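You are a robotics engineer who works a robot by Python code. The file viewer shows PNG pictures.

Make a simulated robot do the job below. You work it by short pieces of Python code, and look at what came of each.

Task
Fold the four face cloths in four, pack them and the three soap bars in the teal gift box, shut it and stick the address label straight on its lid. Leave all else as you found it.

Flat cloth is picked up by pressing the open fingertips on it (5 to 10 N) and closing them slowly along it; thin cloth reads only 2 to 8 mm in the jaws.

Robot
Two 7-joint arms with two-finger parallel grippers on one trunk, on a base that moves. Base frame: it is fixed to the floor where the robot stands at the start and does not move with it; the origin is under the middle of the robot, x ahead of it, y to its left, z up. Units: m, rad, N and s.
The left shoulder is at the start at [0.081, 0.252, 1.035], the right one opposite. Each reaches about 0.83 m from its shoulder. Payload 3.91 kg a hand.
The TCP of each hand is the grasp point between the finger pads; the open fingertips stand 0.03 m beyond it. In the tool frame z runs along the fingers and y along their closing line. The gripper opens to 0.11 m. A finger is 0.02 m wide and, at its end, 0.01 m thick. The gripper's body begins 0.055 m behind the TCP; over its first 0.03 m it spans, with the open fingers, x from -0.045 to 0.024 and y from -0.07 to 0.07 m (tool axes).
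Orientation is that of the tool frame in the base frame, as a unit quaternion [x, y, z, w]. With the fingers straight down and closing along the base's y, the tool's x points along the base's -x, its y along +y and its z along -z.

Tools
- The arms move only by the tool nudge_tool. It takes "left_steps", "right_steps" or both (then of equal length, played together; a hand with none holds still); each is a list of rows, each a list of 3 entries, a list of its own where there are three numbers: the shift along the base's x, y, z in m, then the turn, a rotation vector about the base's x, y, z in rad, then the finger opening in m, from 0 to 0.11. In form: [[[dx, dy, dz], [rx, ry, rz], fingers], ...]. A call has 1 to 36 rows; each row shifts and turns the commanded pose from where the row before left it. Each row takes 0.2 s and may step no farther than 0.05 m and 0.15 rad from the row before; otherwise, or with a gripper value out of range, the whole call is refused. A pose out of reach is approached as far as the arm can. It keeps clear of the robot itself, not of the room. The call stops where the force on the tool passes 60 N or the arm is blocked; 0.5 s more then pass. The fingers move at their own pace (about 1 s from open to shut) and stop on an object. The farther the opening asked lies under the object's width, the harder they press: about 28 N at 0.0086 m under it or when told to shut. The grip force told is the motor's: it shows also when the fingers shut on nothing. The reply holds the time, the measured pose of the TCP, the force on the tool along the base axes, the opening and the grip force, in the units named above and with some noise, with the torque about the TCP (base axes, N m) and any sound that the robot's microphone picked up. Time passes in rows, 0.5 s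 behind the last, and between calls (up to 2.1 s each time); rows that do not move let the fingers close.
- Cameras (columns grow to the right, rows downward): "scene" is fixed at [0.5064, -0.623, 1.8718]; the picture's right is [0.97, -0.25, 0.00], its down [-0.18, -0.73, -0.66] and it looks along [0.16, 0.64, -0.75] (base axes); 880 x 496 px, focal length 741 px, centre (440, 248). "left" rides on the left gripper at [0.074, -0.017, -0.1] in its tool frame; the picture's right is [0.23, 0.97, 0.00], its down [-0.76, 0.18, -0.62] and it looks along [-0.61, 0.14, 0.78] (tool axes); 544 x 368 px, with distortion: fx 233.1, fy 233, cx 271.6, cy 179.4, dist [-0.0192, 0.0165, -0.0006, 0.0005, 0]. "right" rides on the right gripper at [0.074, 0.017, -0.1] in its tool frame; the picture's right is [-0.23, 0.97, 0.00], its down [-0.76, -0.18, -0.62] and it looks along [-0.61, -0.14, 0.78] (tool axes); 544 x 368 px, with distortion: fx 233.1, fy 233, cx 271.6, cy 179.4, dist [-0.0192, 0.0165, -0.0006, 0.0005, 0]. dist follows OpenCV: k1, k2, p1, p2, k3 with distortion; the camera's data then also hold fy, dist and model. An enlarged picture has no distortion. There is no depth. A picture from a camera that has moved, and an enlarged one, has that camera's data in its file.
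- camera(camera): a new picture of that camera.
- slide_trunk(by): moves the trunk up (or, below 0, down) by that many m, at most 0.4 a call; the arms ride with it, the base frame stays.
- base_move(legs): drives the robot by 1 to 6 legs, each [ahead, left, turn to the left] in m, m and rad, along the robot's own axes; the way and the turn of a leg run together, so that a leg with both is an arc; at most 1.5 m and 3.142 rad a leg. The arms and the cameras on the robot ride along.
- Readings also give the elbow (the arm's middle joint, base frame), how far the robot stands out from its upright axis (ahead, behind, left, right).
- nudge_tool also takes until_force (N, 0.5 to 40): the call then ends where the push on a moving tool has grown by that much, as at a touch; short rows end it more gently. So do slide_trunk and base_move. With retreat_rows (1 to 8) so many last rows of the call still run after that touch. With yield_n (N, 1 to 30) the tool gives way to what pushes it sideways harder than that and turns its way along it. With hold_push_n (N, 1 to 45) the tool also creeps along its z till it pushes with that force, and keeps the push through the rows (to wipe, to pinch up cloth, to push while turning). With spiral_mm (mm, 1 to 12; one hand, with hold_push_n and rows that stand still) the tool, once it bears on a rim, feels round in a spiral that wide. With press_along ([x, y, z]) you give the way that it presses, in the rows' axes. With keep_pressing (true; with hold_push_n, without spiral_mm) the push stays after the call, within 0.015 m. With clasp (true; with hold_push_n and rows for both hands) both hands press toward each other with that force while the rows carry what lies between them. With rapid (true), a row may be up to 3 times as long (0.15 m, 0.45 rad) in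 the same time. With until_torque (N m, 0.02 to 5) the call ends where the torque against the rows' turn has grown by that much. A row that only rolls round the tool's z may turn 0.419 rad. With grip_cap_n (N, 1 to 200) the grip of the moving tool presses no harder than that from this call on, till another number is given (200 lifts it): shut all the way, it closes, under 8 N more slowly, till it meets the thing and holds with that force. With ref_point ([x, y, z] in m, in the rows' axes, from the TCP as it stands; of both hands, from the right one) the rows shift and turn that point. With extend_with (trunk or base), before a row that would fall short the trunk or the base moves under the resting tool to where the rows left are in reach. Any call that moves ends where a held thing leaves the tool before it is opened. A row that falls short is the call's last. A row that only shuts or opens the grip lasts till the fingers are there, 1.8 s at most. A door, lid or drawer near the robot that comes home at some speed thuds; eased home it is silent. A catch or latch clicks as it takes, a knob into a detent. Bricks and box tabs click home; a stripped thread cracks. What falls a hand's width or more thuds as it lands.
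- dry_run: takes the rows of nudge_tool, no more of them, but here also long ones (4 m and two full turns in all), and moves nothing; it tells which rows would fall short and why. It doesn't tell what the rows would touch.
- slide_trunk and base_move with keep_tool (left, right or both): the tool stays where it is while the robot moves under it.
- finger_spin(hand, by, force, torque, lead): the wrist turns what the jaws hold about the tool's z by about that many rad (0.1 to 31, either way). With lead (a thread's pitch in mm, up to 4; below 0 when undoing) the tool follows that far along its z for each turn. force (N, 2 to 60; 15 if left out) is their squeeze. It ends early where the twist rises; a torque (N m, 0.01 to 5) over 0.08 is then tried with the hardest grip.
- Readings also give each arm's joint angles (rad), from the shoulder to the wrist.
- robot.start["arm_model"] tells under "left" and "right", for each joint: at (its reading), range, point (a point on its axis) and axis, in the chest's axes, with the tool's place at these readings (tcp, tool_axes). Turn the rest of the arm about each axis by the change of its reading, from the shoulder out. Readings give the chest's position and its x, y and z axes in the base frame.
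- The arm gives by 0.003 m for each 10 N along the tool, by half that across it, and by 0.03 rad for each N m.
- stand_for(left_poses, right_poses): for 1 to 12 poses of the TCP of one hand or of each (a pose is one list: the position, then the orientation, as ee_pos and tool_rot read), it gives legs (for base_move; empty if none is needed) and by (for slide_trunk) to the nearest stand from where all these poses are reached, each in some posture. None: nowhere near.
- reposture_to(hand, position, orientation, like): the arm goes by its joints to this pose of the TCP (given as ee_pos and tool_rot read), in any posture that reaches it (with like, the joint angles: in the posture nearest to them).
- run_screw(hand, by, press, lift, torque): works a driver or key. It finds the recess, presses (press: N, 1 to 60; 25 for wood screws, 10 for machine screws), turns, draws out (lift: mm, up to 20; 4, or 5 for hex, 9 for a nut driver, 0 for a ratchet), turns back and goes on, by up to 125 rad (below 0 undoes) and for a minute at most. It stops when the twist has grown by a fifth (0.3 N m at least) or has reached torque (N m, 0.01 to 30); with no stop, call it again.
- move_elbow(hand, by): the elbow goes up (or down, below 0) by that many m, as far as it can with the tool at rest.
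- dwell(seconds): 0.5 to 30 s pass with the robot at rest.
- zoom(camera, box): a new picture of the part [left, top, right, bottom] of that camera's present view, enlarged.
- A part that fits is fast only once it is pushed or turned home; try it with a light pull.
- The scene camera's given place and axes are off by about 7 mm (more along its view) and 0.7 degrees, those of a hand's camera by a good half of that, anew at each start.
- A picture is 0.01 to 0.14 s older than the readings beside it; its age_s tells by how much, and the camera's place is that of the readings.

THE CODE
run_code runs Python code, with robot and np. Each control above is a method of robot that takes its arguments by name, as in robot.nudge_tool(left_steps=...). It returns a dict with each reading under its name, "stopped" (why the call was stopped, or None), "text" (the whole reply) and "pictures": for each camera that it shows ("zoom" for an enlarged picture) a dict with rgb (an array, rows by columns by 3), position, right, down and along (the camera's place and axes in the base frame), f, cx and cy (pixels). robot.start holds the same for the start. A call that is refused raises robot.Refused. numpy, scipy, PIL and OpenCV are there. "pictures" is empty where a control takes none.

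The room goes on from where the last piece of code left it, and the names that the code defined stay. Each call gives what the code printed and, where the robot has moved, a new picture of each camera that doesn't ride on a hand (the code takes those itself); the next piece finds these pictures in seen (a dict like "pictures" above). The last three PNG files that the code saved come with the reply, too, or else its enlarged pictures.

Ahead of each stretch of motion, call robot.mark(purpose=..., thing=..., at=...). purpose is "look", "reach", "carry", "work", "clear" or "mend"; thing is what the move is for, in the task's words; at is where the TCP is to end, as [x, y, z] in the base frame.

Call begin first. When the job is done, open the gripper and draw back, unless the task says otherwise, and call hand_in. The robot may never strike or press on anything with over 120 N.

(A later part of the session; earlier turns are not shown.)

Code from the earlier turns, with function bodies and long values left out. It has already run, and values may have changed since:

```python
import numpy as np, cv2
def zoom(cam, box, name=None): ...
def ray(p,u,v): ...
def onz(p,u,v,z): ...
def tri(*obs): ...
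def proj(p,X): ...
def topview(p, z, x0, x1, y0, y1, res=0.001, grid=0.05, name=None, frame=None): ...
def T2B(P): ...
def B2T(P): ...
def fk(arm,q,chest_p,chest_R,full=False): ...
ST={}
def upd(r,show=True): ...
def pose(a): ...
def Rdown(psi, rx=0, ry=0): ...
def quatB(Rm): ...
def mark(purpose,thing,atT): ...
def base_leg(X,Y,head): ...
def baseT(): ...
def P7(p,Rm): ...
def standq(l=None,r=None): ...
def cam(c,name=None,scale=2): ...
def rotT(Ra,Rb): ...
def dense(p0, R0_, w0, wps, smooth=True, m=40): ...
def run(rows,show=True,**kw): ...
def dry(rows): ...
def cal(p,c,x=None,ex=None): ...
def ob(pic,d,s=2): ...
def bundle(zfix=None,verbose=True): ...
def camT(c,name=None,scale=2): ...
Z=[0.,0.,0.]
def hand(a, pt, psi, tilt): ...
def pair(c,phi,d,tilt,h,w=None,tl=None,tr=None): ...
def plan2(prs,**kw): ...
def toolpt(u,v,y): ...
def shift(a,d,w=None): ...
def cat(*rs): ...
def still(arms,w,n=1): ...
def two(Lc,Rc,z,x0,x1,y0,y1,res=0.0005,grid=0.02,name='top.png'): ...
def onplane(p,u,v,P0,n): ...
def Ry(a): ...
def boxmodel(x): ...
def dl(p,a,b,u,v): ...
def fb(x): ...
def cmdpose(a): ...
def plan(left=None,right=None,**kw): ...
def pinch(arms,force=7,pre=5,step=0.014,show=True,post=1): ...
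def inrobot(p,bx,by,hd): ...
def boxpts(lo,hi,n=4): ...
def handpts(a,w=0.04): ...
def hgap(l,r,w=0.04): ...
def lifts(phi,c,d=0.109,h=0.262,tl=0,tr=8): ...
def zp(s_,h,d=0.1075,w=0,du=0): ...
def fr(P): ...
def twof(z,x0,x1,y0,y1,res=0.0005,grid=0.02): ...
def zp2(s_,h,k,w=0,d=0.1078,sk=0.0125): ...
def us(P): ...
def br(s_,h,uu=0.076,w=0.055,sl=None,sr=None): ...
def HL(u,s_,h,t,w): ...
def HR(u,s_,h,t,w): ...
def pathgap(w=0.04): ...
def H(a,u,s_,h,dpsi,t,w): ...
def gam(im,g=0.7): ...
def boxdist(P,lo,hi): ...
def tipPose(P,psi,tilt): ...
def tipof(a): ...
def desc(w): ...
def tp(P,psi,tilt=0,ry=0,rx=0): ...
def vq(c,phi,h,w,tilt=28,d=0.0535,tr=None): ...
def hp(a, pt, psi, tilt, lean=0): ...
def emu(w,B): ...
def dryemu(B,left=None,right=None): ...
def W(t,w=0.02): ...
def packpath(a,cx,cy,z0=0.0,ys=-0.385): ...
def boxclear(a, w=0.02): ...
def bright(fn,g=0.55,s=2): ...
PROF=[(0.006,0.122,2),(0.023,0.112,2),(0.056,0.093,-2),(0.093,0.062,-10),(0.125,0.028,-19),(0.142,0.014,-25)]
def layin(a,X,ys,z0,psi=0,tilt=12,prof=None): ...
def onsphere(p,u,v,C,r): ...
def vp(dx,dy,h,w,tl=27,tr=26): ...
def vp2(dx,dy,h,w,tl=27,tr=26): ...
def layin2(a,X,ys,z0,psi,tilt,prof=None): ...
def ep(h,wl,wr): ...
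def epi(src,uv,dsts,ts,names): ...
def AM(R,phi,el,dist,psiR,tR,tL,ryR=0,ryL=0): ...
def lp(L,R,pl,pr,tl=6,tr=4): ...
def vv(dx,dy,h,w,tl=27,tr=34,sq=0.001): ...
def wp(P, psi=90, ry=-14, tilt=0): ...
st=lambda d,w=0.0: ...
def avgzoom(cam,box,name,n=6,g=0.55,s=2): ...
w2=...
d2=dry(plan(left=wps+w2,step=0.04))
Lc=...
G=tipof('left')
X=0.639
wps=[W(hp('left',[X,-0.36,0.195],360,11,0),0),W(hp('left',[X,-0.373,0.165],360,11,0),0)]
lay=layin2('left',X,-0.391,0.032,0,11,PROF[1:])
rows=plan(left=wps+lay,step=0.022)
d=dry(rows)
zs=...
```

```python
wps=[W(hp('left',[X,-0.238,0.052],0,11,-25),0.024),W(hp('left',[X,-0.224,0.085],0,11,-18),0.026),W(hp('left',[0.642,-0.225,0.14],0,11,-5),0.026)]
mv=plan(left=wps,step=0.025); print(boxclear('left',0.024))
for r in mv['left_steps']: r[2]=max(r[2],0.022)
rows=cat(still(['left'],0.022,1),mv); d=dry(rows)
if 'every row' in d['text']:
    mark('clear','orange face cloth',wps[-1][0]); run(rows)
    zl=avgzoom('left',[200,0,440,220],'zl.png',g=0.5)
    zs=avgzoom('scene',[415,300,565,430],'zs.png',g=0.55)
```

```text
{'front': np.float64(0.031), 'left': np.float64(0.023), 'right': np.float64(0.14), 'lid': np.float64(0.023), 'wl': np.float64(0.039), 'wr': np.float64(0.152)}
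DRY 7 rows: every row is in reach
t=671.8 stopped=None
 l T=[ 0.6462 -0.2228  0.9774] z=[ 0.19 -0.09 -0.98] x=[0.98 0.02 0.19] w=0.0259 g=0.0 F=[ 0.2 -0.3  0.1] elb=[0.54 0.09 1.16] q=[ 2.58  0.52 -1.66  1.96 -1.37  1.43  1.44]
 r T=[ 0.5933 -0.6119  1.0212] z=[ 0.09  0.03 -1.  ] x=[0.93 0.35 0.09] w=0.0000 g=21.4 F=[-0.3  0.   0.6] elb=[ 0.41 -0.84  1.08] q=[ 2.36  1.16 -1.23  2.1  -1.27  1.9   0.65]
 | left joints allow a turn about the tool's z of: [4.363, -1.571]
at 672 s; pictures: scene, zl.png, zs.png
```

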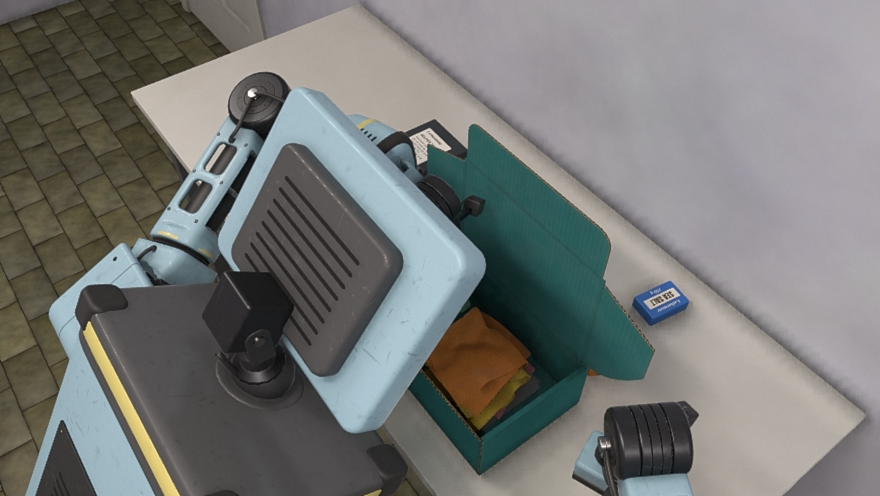

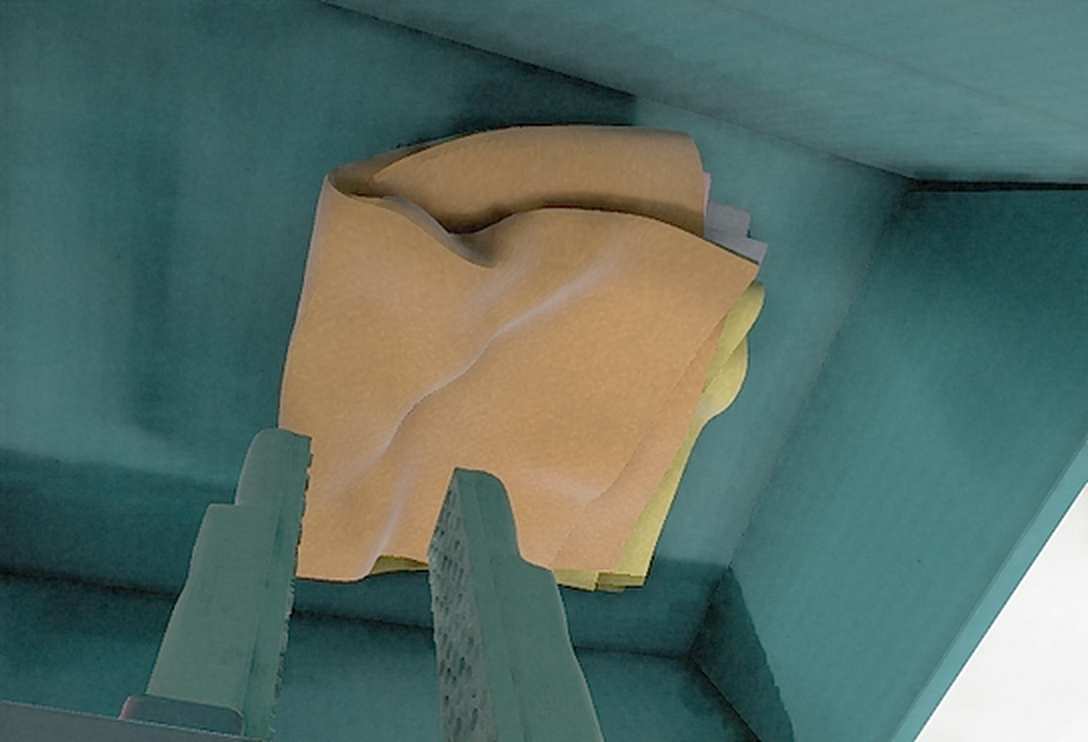

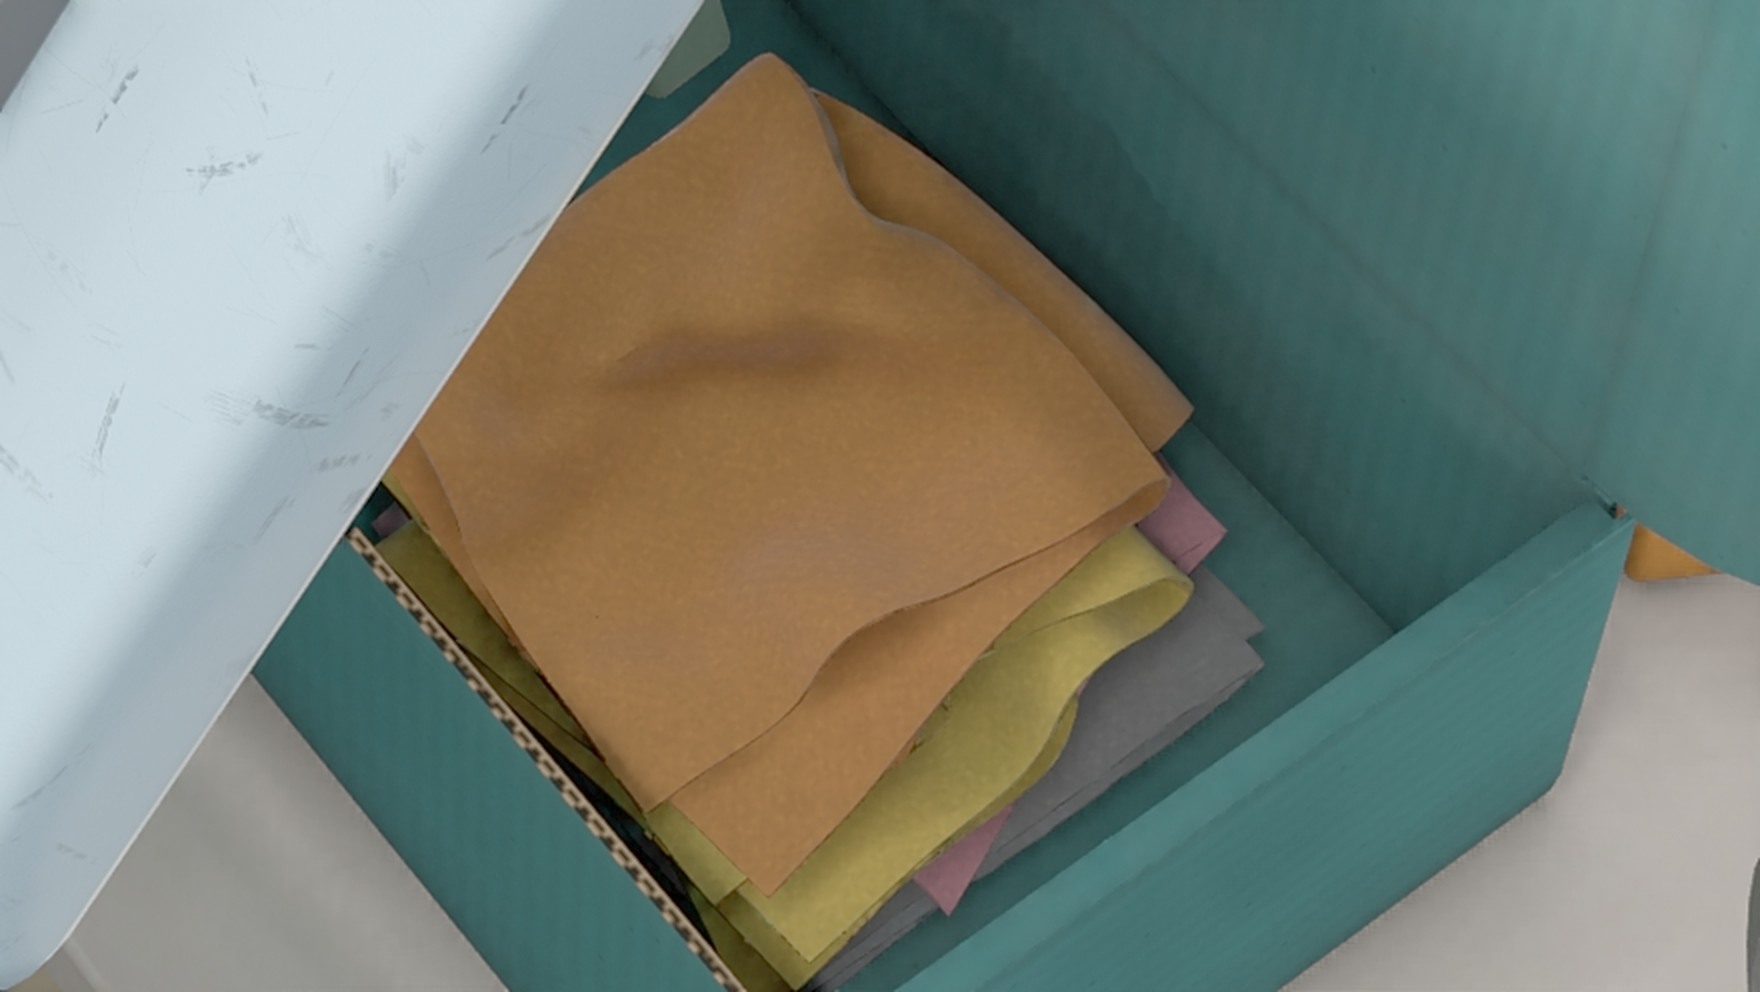

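```python
print(ST['stands out'],ST['trunk travel left (down, up)'],ST['chest position'],np.round(ST['chest axes'],2))
for nm,uv,z in (('orange far-left',(328,177),0.852),('orange mid',(279,420),0.852),('orange near-left',(298,577),0.85),('floor back right',(906,182),0.803),('floor front right',(690,653),0.803)):
    print(nm,onz(zl,uv[0]/2,uv[1]/2,z))
print(tri((zl,328/2,177/2),(zs,768/2,54/2)))
zb=avgzoom('scene',[615,268,705,338],'zb.png',g=0.9,s=2)
Lc=camT('left','l.png')
```

```text
[0.55, 0.32, 0.45, 0.62] [-0.299, 0.216] [0.3346, -0.1834, 1.0498] [[ 0.77  0.31 -0.55]
 [-0.38  0.93  0.  ]
 [ 0.51  0.21  0.83]]
orange far-left [ 0.7045 -0.2148  0.852 ]
orange mid [ 0.6384 -0.213   0.852 ]
orange near-left [ 0.5868 -0.2283  0.85  ]
floor back right [ 0.7503 -0.4155  0.803 ]
floor front right [ 0.5554 -0.418   0.803 ]
(array([ 0.7037, -0.2128,  0.8758]), [0.0004, 0.0004])
at 672 s; pictures: zb.png, l.png
```

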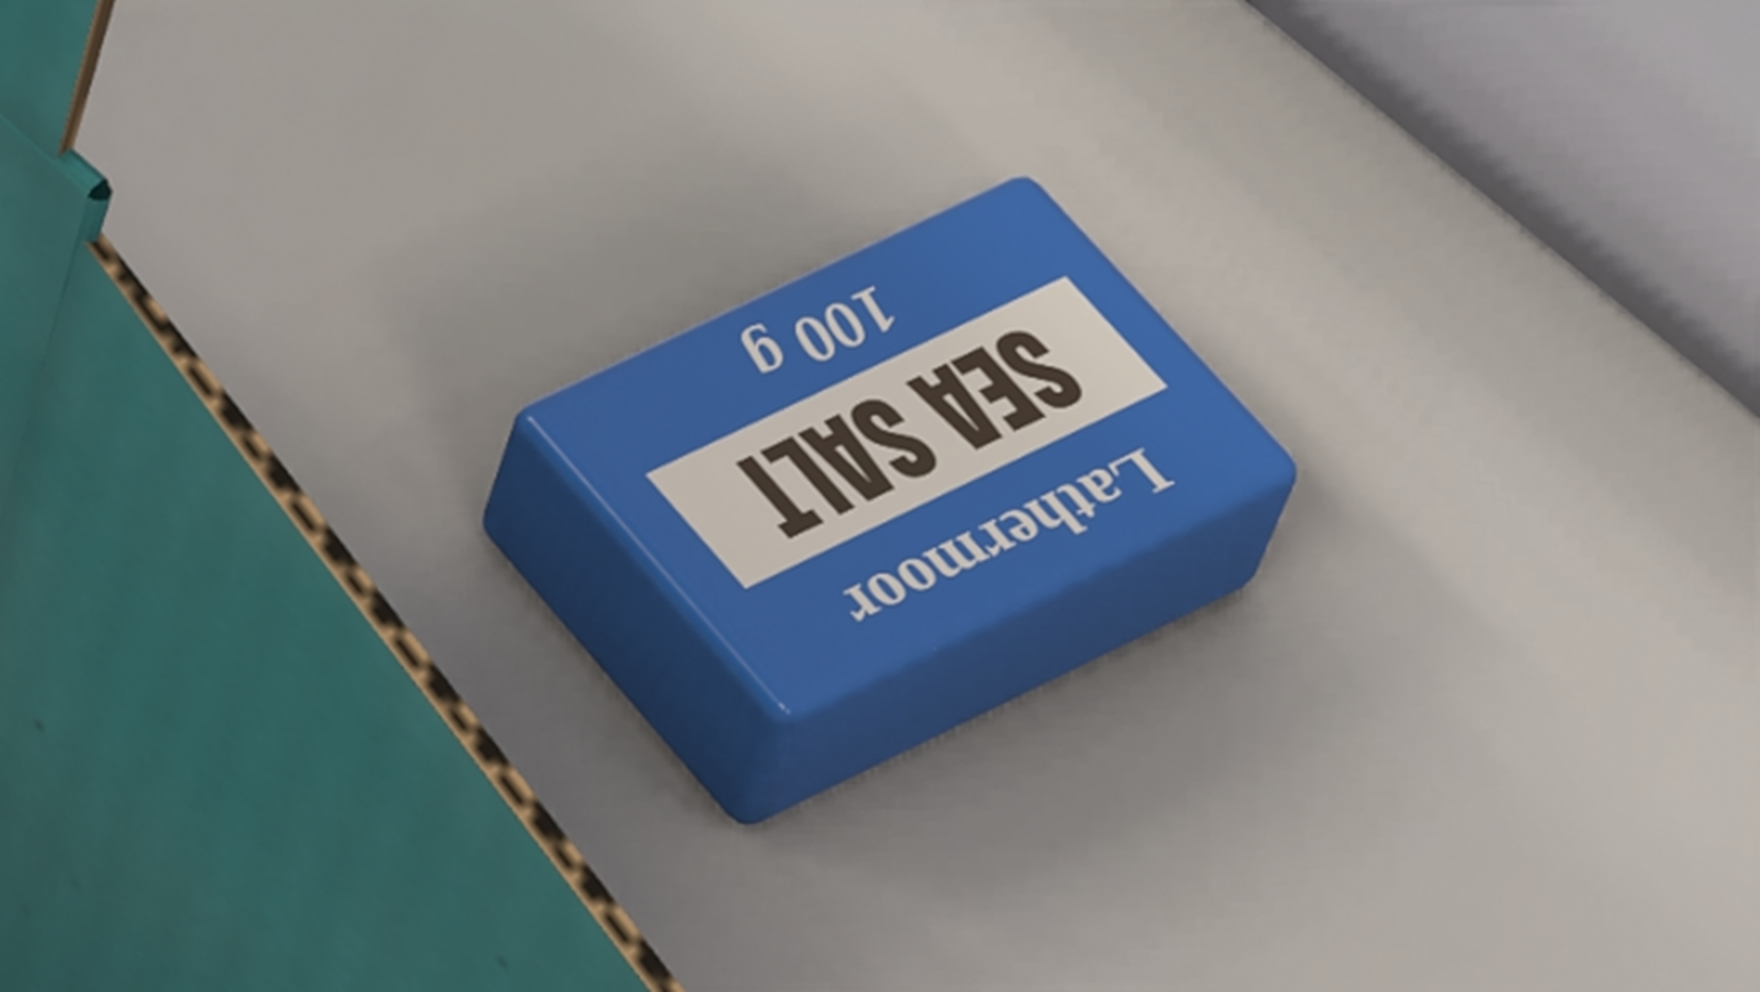

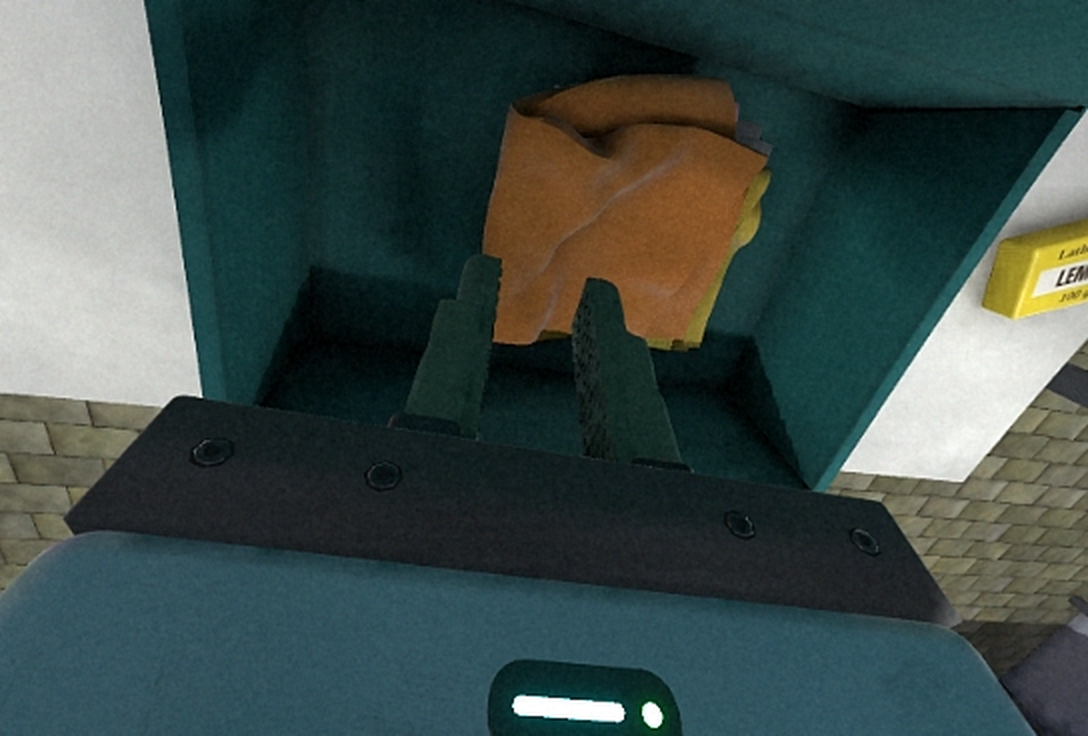

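```python
top=[(518,408),(1026,172),(1302,472),(790,722)]; bot=[(478,522),(746,832),(1256,584)]
for h in (0.026,0.028,0.03):
    T_=[onz(zb,u/2,v/2,0.80+h) for u,v in top]; B_=[onz(zb,u/2,v/2,0.80) for u,v in bot]
    print(h,np.round(T_[0]-B_[0],4),np.round(T_[3]-B_[1],4),np.round(T_[2]-B_[2],4))
T_=np.array([onz(zb,u/2,v/2,0.828) for u,v in top]); print(T_.mean(0),np.linalg.norm(T_[1]-T_[0]),np.linalg.norm(T_[3]-T_[0]),np.degrees(np.arctan2(*(T_[1]-T_[0]+T_[2]-T_[3])[[1,0]])))
am=robot.start['arm_model'] if 'arm_model' in robot.start else None
print(am['right'])
```

```text
0.026 [-0.0012 -0.001   0.026 ] [-0.0015 -0.001   0.026 ] [-0.002  -0.0006  0.026 ]
0.028 [-0.0026 -0.0018  0.028 ] [-0.0029 -0.0017  0.028 ] [-0.0036 -0.0013  0.028 ]
0.03 [-0.004  -0.0026  0.03  ] [-0.0043 -0.0025  0.03  ] [-0.0051 -0.002   0.03  ]
[ 1.001 -0.366  0.828] 0.07968034454468371 0.05345808015520244 -8.263374530052545
{'at': [2.63353, 0.65572, -1.49767, 2.00172, -1.07355, 1.72857, -1.74201], 'range': [[-1.15192, 2.96706], [-0.40143, 2.56563], [-2.56563, 2.56563], [0.03491, 2.51327], [-2.86234, 2.86234], [-2.00713, 2.00713], [-3.00197, 3.00197]], 'point': [[0.02, -0.182, 0.0], [0.02, -0.252, 0.0], [0.0585, -0.3129, 0.0691], [0.1553, -0.4312, 0.2475], [0.1736, -0.3423, 0.2956], [0.184, -0.139, 0.3428], [0.2146, -0.1389, 0.2971]], 'axis': [[0.0, -1.0, 0.0], [0.8737, 0.0, -0.4865], [0.3856, -0.6097, 0.6925], [-0.893, -0.0579, 0.4462], [0.0497, 0.9729, 0.2258], [-0.8191, 0.1691, -0.5482], [0.5566, 0.0027, -0.8307]], 'slides': [False, False, False, False, False, False, False], 'tcp': [0.2897, -0.1385, 0.185], 'tool_axes': [[-0.8307, -0.0013, -0.5566], [-0.0026, 1.0, 0.0016], [0.5566, 0.0027, -0.8307]]}
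at 672 s; pictures: none, as the robot has not moved
```

```python
def soapseq(name):
    if name=='blue':
        pick=tp((1.003,-0.365,0.81),82,28); ps,tl=90,28; z=0.86
        via=[tp((0.70,-0.62,0.93),88,20),tp((0.86,-0.58,0.90),84,26),tp((0.99,-0.42,0.89),82,28)]
    else:
        pick=tp((0.857,-0.424,0.81),-30,-22); ps,tl=-90,-22; z=0.835
        via=[tp((0.70,-0.62,0.93),-60,-18),tp((0.86,-0.58,0.90),-40,-22),tp((0.865,-0.44,0.88),-30,-22)]
    box=[tp((0.655,-0.46,0.945),ps,tl),tp((0.655,-0.30,0.945),ps,tl),tp((0.655,-0.172,0.93),ps,tl),tp((0.655,-0.172,z),ps,tl)]
    return [W(x,0.09) for x in via+[pick]+via[::-1]+box]
for B in ((0.27,-0.45,15),(0.24,-0.45,15),(0.24,-0.45,22),(0.27,-0.40,8)):
    for nm in ('blue','orange'):
        print(B,nm,end=' ')
        rows=plan(right=emu(soapseq(nm),B),step=0.049,rstep=0.147,ease=False)
        N=len(rows['right_steps']); k=int(np.ceil(N/36))
        import io,contextlib
        with contextlib.redirect_stdout(io.StringIO()): d=dry(rows)
        print(N,k,d['text'][:230])
```

```text
(0.27, -0.45, 15) blue 48 2 right hand would fall short: row 22, 23, 24 (row 22: the arm would meet the other arm; short by 0.072 m and 0.0 rad; the last pose is in reach with the trunk moved by 0.1 m; with extend_with the robot looks for a place from which 
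(0.27, -0.45, 15) orange 52 2 right hand would fall short: row 21, 22, 23, 24, 25, 26 (row 21: joint 1, 7 at its end (1 is at the shoulder); short by 0.045 m and 0.105 rad; the last pose is in reach with the trunk moved by 0.1 m; with extend_with the robot loo
(0.24, -0.45, 15) blue 48 2 right hand would fall short: row 22, 23, 24 (row 22: the arm would meet the other arm; short by 0.063 m and 0.0 rad; the last pose is in reach with the trunk moved by 0.15 m; with extend_with the robot looks for a place from which
(0.24, -0.45, 15) orange 52 2 right hand would fall short: row 21, 22, 23, 24, 25, 26 (row 21: joint 1, 7 at its end (1 is at the shoulder); short by 0.021 m and 0.052 rad; the last pose is in reach with the trunk moved by 0.1 m; with extend_with the robot loo
(0.24, -0.45, 22) blue 47 2 right hand would fall short: row 23, 24 (row 23: the arm would meet the other arm; short by 0.038 m and 0.0 rad; the last pose is in reach with the trunk moved by 0.1 m; with extend_with the robot looks for a place from which the 
(0.24, -0.45, 22) orange 53 2 right hand would fall short: row 21, 22, 23, 24, 25, 26, 27 (row 21: joint 1, 7 at its end (1 is at the shoulder); short by 0.012 m and 0.035 rad; the last pose is in reach with the trunk moved by 0.1 m; with extend_with the robot
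(0.27, -0.4, 8) blue 49 2 right hand would fall short: row 22, 23, 24, 25 (row 22: the arm would meet the other arm; short by 0.017 m and 0.0 rad; the last pose is in reach with the trunk moved by 0.1 m; with extend_with the robot looks for a place from wh
(0.27, -0.4, 8) orange 51 2 right hand would fall short: row 21, 22, 23, 24, 25, 26 (row 21: joint 1, 7 at its end (1 is at the shoulder); short by 0.025 m and 0.035 rad; the last pose is in reach with the trunk moved by 0.05 m; with extend_with the robot lo
at 672 s; pictures: scene
```

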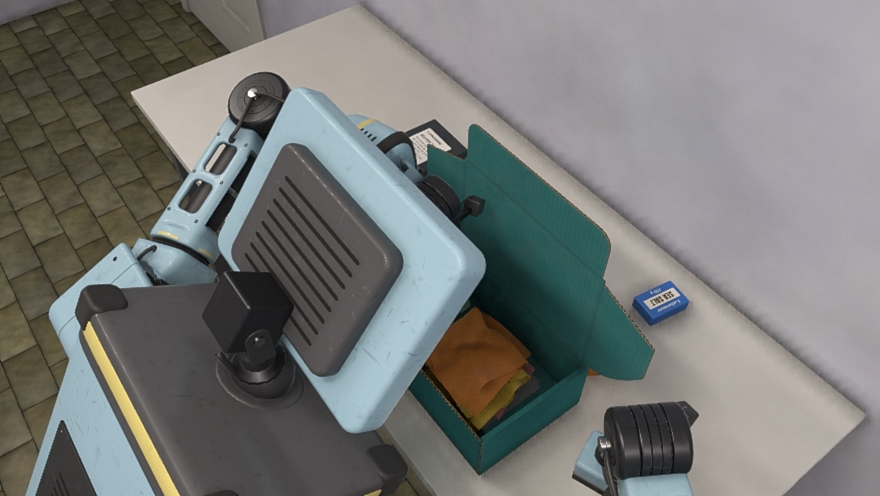

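```python
Lw=[W(hp('left',[0.62,-0.17,0.17],350,8,0),0.03),W(hp('left',[0.55,0.0,0.19],325,4,0),0.03),W(hp('left',[0.52,0.06,0.19],315,0,0),0.03)]
Rw=[W(tp((0.63,-0.612,0.97),22,7),0.04),W(tp((0.675,-0.607,0.92),25,11),0.08),W(tp((0.690,-0.602,0.885),26,12),0.10)]
rows=plan(left=Lw,right=Rw,step=0.04); d=dry(rows); print(boxclear('left',0.03),boxclear('right',0.1))
if 'every row' in d['text']:
    mark('reach','lemon soap bar',Rw[-1][0]); run(rows)
    Rc=camT('right','r.png'); topview(Rc,0.825,0.62,0.77,-0.68,-0.53,res=0.0002,grid=0.02,name='top.png')
```

```text
DRY 9 rows: every row is in reach
{'front': np.float64(0.083), 'left': np.float64(0.074), 'right': np.float64(0.162), 'lid': np.float64(0.023), 'wl': np.float64(0.074), 'wr': np.float64(0.152)} {'front': np.float64(0.155), 'left': np.float64(0.429), 'right': np.float64(0.119), 'lid': np.float64(0.152), 'wl': np.float64(0.433), 'wr': np.float64(0.069)}
t=674.1 stopped=None
 l T=[0.5201 0.061  1.0262] z=[-0. -0. -1.] x=[ 0.71 -0.71  0.  ] w=0.0297 g=0.0 F=[ 0.2 -0.4  0.2] elb=[0.34 0.28 1.09] q=[ 2.67  1.37 -1.48  2.24 -1.09  1.96  0.18]
 r T=[ 0.6842 -0.6047  0.9146] z=[ 0.18  0.09 -0.98] x=[0.88 0.42 0.2 ] w=0.0999 g=0.1 F=[-0.3 -0.3  0.6] elb=[ 0.43 -0.83  1.04] q=[ 2.11  1.1  -1.31  1.97 -1.59  1.59  0.41]
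 | left joints allow a turn about the tool's z of: [3.142, -2.793] | right joints allow a turn about the tool's z of: [2.443, -3.316]
at 674 s; pictures: scene, r.png, top.png
```

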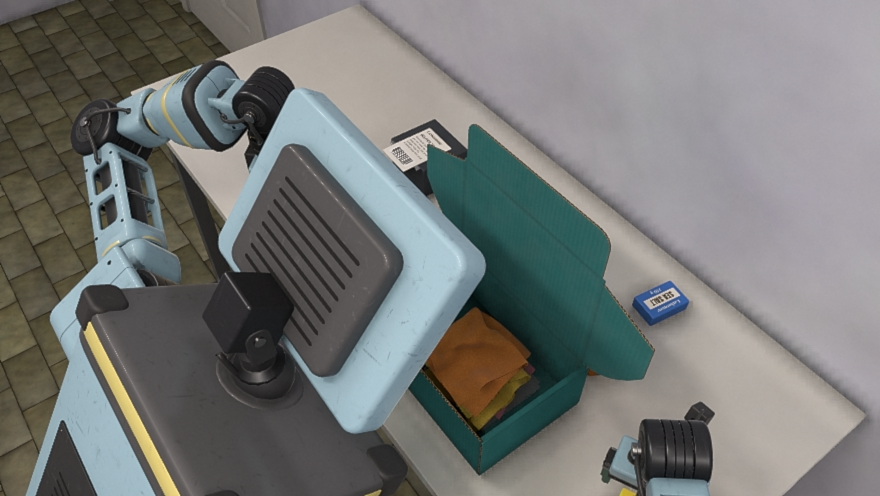

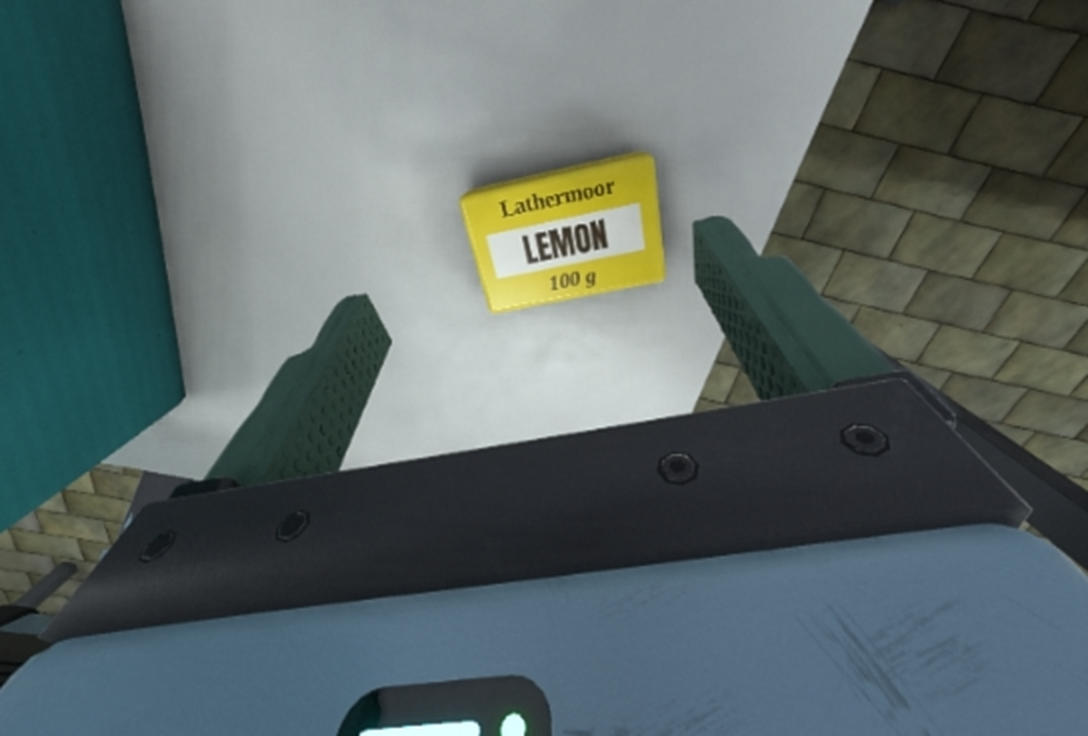

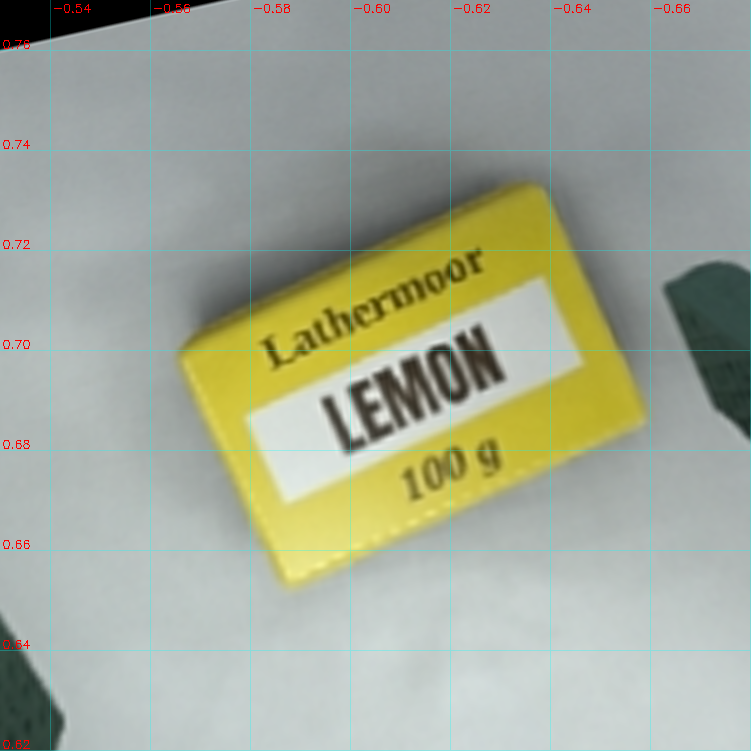

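```python
print(onz(Rc,185/2,397/2,0.80),onz(Rc,122/2,0,0.80))
def soapseq(name):
    if name=='blue':
        pick=tp((1.003,-0.365,0.81),82,28); ps,tl=90,28; z=0.86
        via=[tp((0.70,-0.62,0.93),88,20),tp((0.86,-0.58,0.90),84,26),tp((0.99,-0.42,0.89),82,28)]
    else:
        pick=tp((0.857,-0.424,0.81),150,22); ps,tl=90,22; z=0.835
        via=[tp((0.70,-0.62,0.93),110,22),tp((0.86,-0.58,0.90),140,22),tp((0.865,-0.44,0.88),150,22)]
    box=[tp((0.655,-0.46,0.945),ps,tl),tp((0.655,-0.30,0.945),ps,tl),tp((0.655,-0.172,0.93),ps,tl),tp((0.655,-0.172,z),ps,tl)]
    return [W(x,0.09) for x in via+[pick]+via[::-1]+box]
def q(rows):
    with contextlib.redirect_stdout(io.StringIO()): d=dry(rows)
    return d['text'][:200]
for B in ((0.27,-0.45,15),(0.24,-0.45,15),(0.24,-0.45,22),(0.27,-0.40,8),(0.24,-0.40,10),(0.21,-0.47,18)):
    for nm in ('blue','orange'):
        rows=plan(right=emu(soapseq(nm),B),step=0.049,rstep=0.147,ease=False)
        print(B,nm,len(rows['right_steps']),q(rows))
lem=[W(x,0.09) for x in (tp((0.692,-0.613,0.809),24.6,12),tp((0.68,-0.58,0.92),40,12),tp((0.655,-0.44,0.945),75,12),tp((0.655,-0.28,0.945),88,12),tp((0.655,-0.172,0.92),90,12),tp((0.655,-0.172,0.812),90,12))]
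print(q(plan(right=lem,step=0.049,rstep=0.147,ease=False)),boxclear('right',0.085))
```

```text
[ 0.5444 -0.4168  0.8   ] [ 0.7383 -0.4168  0.8   ]
(0.27, -0.45, 15) blue 47 every row is in reach
(0.27, -0.45, 15) orange 48 every row is in reach
(0.24, -0.45, 15) blue 47 every row is in reach
(0.24, -0.45, 15) orange 48 every row is in reach
(0.24, -0.45, 22) blue 51 every row is in reach
(0.24, -0.45, 22) orange 46 every row is in reach
(0.27, -0.4, 8) blue 48 every row is in reach
(0.27, -0.4, 8) orange 49 every row is in reach
(0.24, -0.4, 10) blue 47 every row is in reach
(0.24, -0.4, 10) orange 50 every row is in reach
(0.21, -0.47, 18) blue 46 right hand would fall short: row 9, 10 (row 9: the arm is stretched; short by 0.006 m and 0.0 rad; another posture of the arm reaches the last pose; with extend_with the robot looks for a place from w
(0.21, -0.47, 18) orange 47 every row is in reach
every row is in reach {'front': np.float64(0.031), 'left': np.float64(0.038), 'right': np.float64(0.034), 'lid': np.float64(0.027), 'wl': np.float64(0.055), 'wr': np.float64(0.022)}
at 674 s; pictures: scene
```

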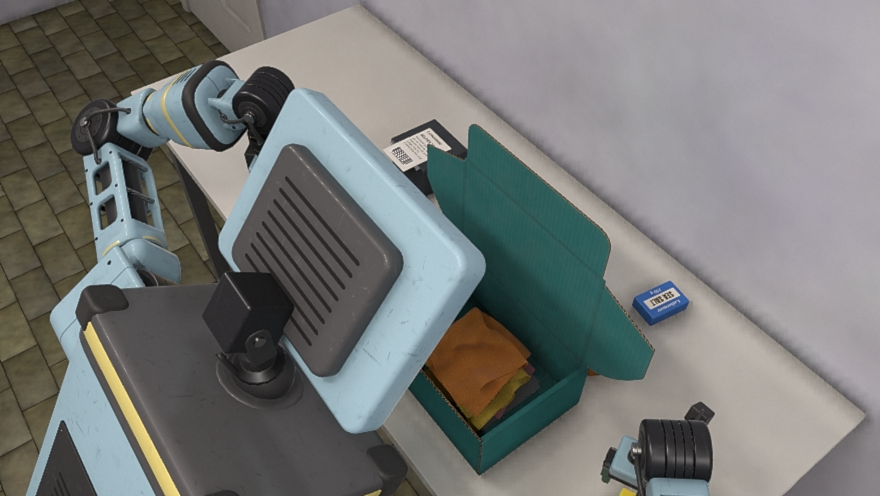

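```python
g=tp((0.6935,-0.612,0.809),24.6,12)
rows=plan(right=[W(tp((0.693,-0.611,0.845),24.6,12),0.10),W(g,0.098)],step=0.025); d=dry(rows)
if 'every row' in d['text']:
    mark('reach','lemon soap bar',g[0]); run(rows,show=False)
    run(still(['right'],0.0,1),grip_cap_n=12)
    Rc=camT('right','r.png')
```

```text
DRY 5 rows: every row is in reach
t=677.1 stopped=None
 l T=[0.5203 0.0604 1.0263] z=[-0. -0. -1.] x=[ 0.71 -0.71 -0.  ] w=0.0297 g=0.2 F=[ 0.3 -0.3  0.2] elb=[0.34 0.28 1.09] q=[ 2.67  1.37 -1.48  2.23 -1.09  1.96  0.19]
 r T=[ 0.6881 -0.6153  0.8382] z=[ 0.19  0.09 -0.98] x=[0.89 0.41 0.21] w=0.0818 g=10.8 F=[-0.3 -0.2  0.7] elb=[ 0.42 -0.84  1.01] q=[ 1.99  1.13 -1.4   1.97 -1.71  1.42  0.4 ]
 | right joints allow a turn about the tool's z of: [2.618, -3.316]
at 677 s; pictures: scene, r.png
```

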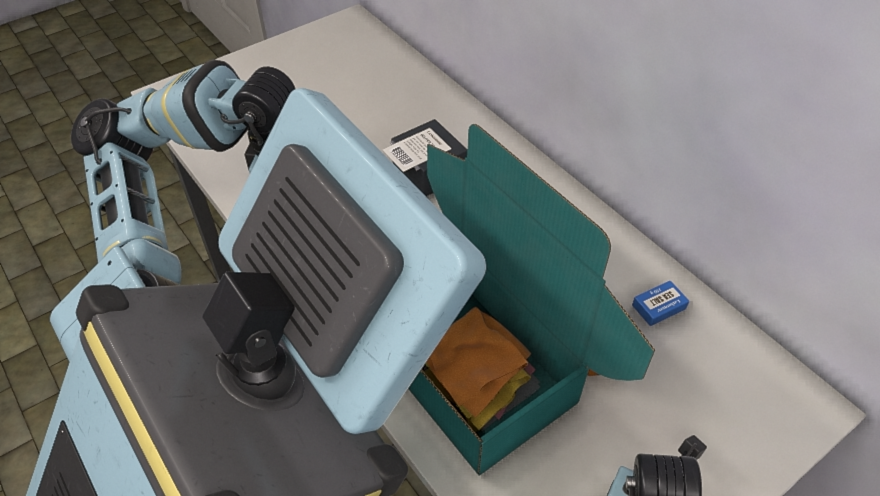

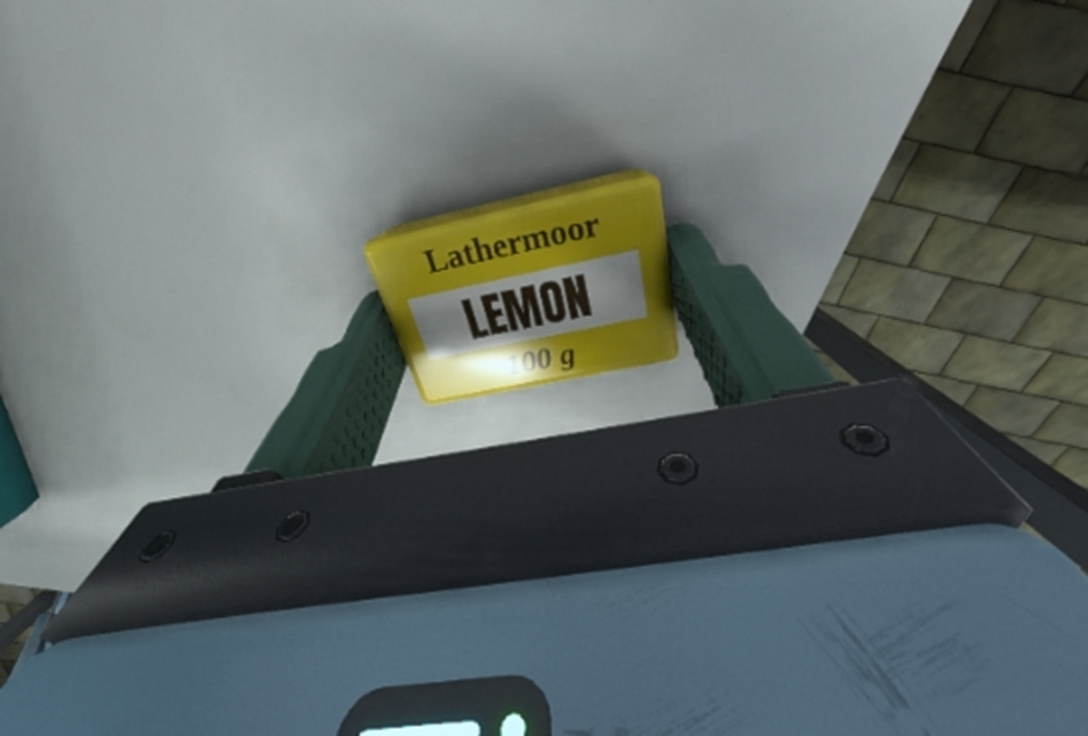

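```python
wps=[W(x,0.0) for x in (tp((0.688,-0.605,0.86),28,12),tp((0.665,-0.55,0.935),48,12),tp((0.648,-0.43,0.95),76,12),tp((0.648,-0.28,0.945),88,12),tp((0.648,-0.178,0.925),90,12),tp((0.648,-0.168,0.885),90,12))]
rows=plan(right=wps,step=0.036); d=dry(rows); print(boxclear('right',0.085))
if 'every row' in d['text']:
    mark('carry','lemon soap bar',tp((0.648,-0.168,0.812),90,12)[0]); run(rows)
    Rc=camT('right','r.png'); bright('r.png',0.55,1)
```

```text
DRY 18 rows: every row is in reach
{'front': np.float64(0.038), 'left': np.float64(0.046), 'right': np.float64(0.038), 'lid': np.float64(0.034), 'wl': np.float64(0.06), 'wr': np.float64(0.028)}
t=681.2 stopped=None
 l T=[0.5203 0.0604 1.0263] z=[-0. -0. -1.] x=[ 0.71 -0.71 -0.  ] w=0.0297 g=0.1 F=[ 0.2 -0.1  0. ] elb=[0.34 0.28 1.09] q=[ 2.67  1.37 -1.48  2.24 -1.09  1.96  0.19]
 r T=[ 0.6482 -0.1739  0.914 ] z=[-0.    0.21 -0.98] x=[0.   0.98 0.21] w=0.0818 g=11.1 F=[-0.6 -0.4 -0.8] elb=[ 0.59 -0.51  1.05] q=[ 2.18 -0.02 -1.42  1.45 -1.54  1.52 -0.1 ]
 | right joints allow a turn about the tool's z of: [3.142, -2.793]
at 681 s; pictures: scene, r.png
```

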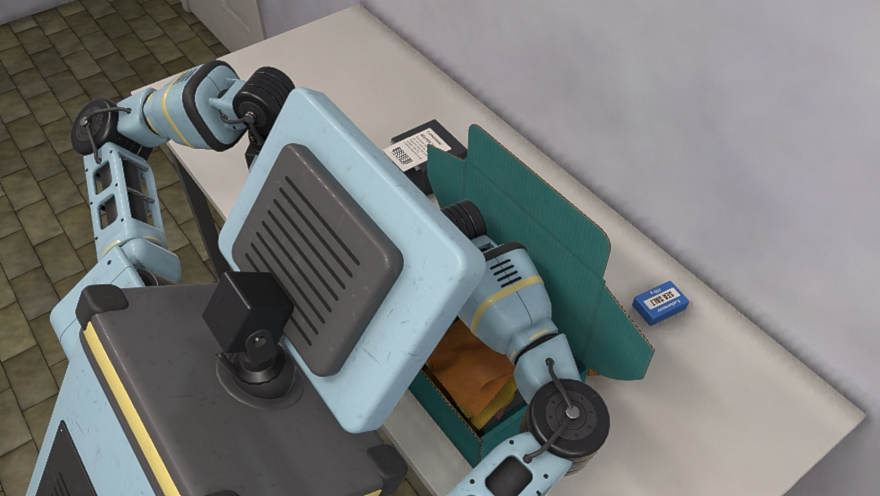

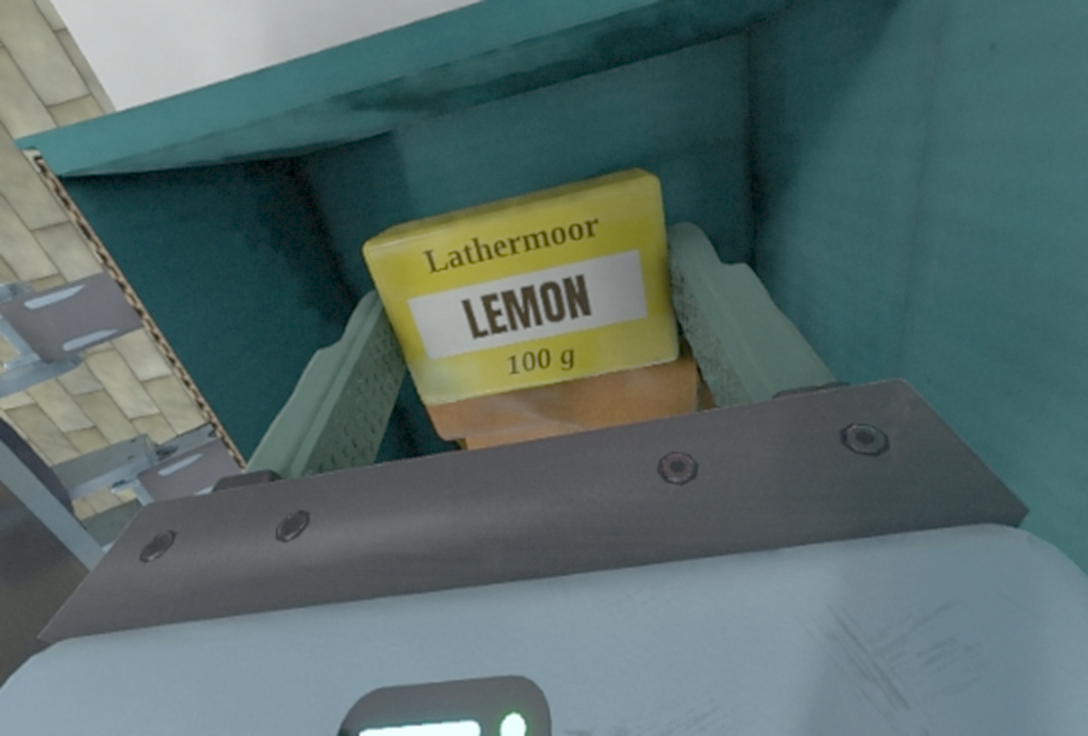

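```python
print('rim inner',onz(Rc,62/2,176/2,0.908),onz(Rc,660/2,0,0.908),'outer',onz(Rc,18/2,138/2,0.908))
print('soap',[onz(Rc,u/2,v/2,0.901) for u,v in ((365,247),(660,178),(678,358),(425,405))])
print('cloth',onz(Rc,440/2,440/2,0.85),onz(Rc,690/2,345/2,0.87))
rows=plan(right=[W(tp((0.648,-0.168,0.821),90,12),0.0)],step=0.025); run(rows,show=False)
st=lambda d,w=0.0:[[float(x) for x in T2B(d)],Z,w]
run({'right_steps':[st([0,0,-0.003])]*5},until_force=2.5)
print(tipof('right'))
```

```text
rim inner [ 0.5443 -0.1099  0.908 ] [ 0.6917 -0.1081  0.908 ] outer [ 0.54   -0.1005  0.908 ]
soap [array([ 0.6089, -0.1433,  0.901 ]), array([ 0.689, -0.143,  0.901]), array([ 0.6885, -0.1942,  0.901 ]), array([ 0.6082, -0.1952,  0.901 ])]
cloth [ 0.584  -0.2432  0.85  ] [ 0.6981 -0.2066  0.87  ]
t=683.8 stopped=stopped in row 5 (right hand): the force on the tool changed by as much as was asked; the commanded pose now lies on the row's line, as far along as the tool got
 l T=[0.5203 0.0603 1.0263] z=[-0. -0. -1.] x=[ 0.71 -0.71 -0.  ] w=0.0297 g=0.1 F=[ 0.2 -0.2  0. ] elb=[0.34 0.28 1.09] q=[ 2.67  1.37 -1.48  2.24 -1.09  1.96  0.19]
 r T=[ 0.6482 -0.1742  0.8416] z=[ 0.    0.2  -0.98] x=[-0.    0.98  0.2 ] w=0.0818 g=10.4 F=[-0.2 -0.3  0.5] elb=[ 0.59 -0.52  1.01] q=[ 2.08 -0.01 -1.51  1.47 -1.64  1.42 -0.1 ]
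 | right joints allow a turn about the tool's z of: [3.142, -2.793] | stopped in row 5 (right hand): the force on the tool changed by as much as was asked; the commanded pose now lies on the row's line, as far along as the tool got
[ 0.6483 -0.1681  0.8122]
at 684 s; pictures: scene
```

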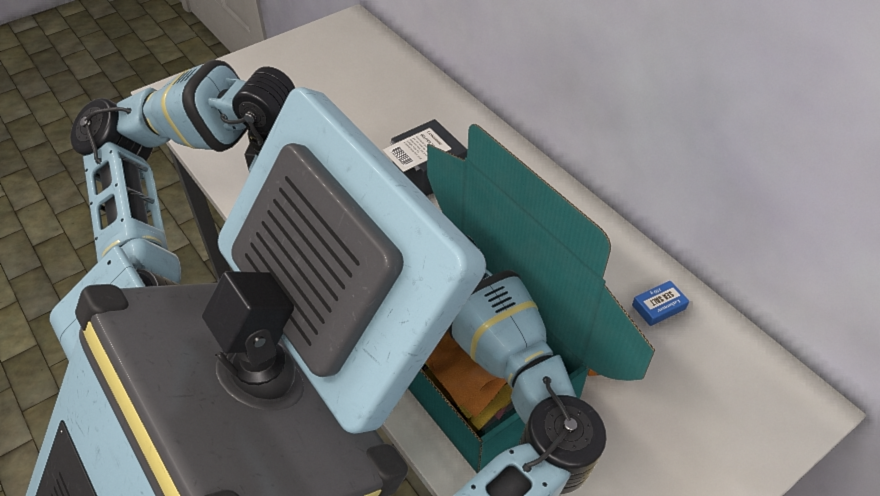

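```python
S=camT('scene')
print('foot',[np.round(onz(S,u/2,v/2,0.02)-[0.225,0.531,0],3) for u,v in ((285,850),(305,905),(442,833),(420,788))],'leg',onz(S,468/2,610/2,0.0))
print('knee',[np.round(onplane(S,415/2,655/2,(0,0.531+y,0),(0,1,0))-[0.225,0.531,0],3) for y in (-0.19,-0.15)])
wps=[W(tp((0.648,-0.168,0.87),90,12),0.095),W(tp((0.648,-0.20,0.93),90,13),0.095),W(tp((0.645,-0.34,0.945),92,15),0.095),W(tp((0.635,-0.50,0.945),100,18),0.095)]
mv=plan(right=wps,step=0.04); print(boxclear('right',0.095))
for r in mv['right_steps']: r[2]=0.095
rows=cat(still(['right'],0.095,1),mv); d=dry(rows)
if 'every row' in d['text']:
    mark('clear','lemon soap bar',wps[-1][0]); run(rows)
```

```text
foot [array([-0.092, -0.049,  0.02 ]), array([-0.101, -0.142,  0.02 ]), array([ 0.092, -0.152,  0.02 ]), array([ 0.097, -0.07 ,  0.02 ])] leg [0.5173 0.7195 0.    ]
knee [array([ 0.145, -0.19 ,  0.451]), array([ 0.15 , -0.15 ,  0.399])]
{'front': np.float64(0.024), 'left': np.float64(0.038), 'right': np.float64(0.033), 'lid': np.float64(0.034), 'wl': np.float64(0.059), 'wr': np.float64(0.033)}
DRY 13 rows: every row is in reach
t=687.0 stopped=None
 l T=[0.5203 0.0603 1.0263] z=[-0. -0. -1.] x=[ 0.71 -0.71 -0.  ] w=0.0297 g=0.1 F=[0.2 0.1 0.1] elb=[0.34 0.28 1.09] q=[ 2.67  1.37 -1.48  2.24 -1.09  1.96  0.18]
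 r T=[ 0.6361 -0.51    0.9738] z=[-0.06  0.31 -0.95] x=[-0.17  0.94  0.31] w=0.0948 g=0.0 F=[-0.4 -0.2  0.4] elb=[ 0.48 -0.8   1.04] q=[ 2.1   0.93 -1.13  1.96 -1.25  1.7  -0.65]
 | right joints allow a turn about the tool's z of: [3.665, -2.443]
at 687 s; pictures: scene
```

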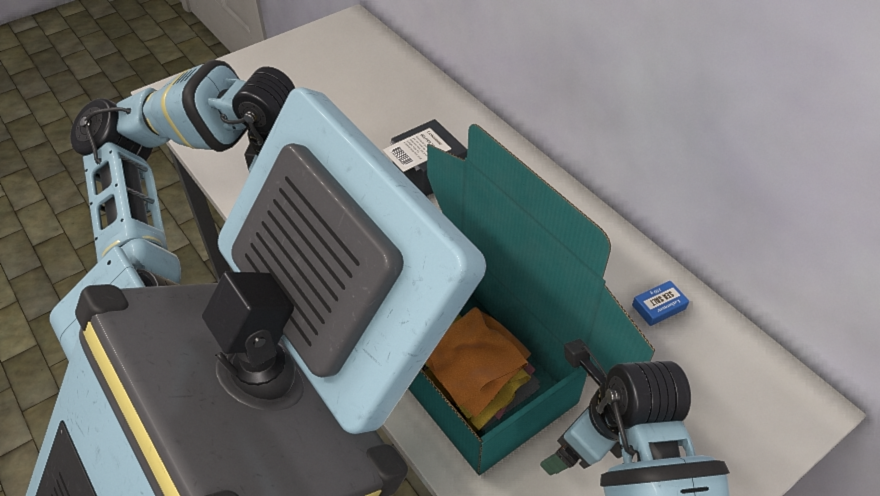

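```python
rows=plan(right=[W(tp((0.63,-0.64,0.935),115,20),0.10)],step=0.04); d=dry(rows)
if 'every row' in d['text']:
    mark('reach','orange soap bar',tp((0.857,-0.424,0.81),150,22)[0]); run(rows,show=False)
    r=robot.base_move(legs=[base_leg(0.25,-0.47,16)]); upd(r); print(baseT())
    Rc=camT('right','r.png')
```

```text
DRY 5 rows: every row is in reach
t=691.0 stopped=None
 l T=[ 0.4838 -0.0315  1.0263] z=[-0. -0. -1.] x=[ 0.87 -0.48  0.  ] w=0.0297 g=0.0 F=[0.2 0.1 0.2] elb=[0.25 0.13 1.09] q=[ 2.67  1.37 -1.48  2.24 -1.09  1.96  0.19]
 r T=[ 0.7885 -0.6814  0.9632] z=[-0.22  0.26 -0.94] x=[-0.62  0.71  0.34] w=0.1007 g=0.0 F=[-0.3  0.1  0.4] elb=[ 0.63 -0.93  1.03] q=[ 2.02  1.18 -1.08  1.79 -1.18  1.85 -1.29]
(array([ 0.255 , -0.4706]), np.float64(15.953884535564002))
at 691 s; pictures: scene, r.png
```

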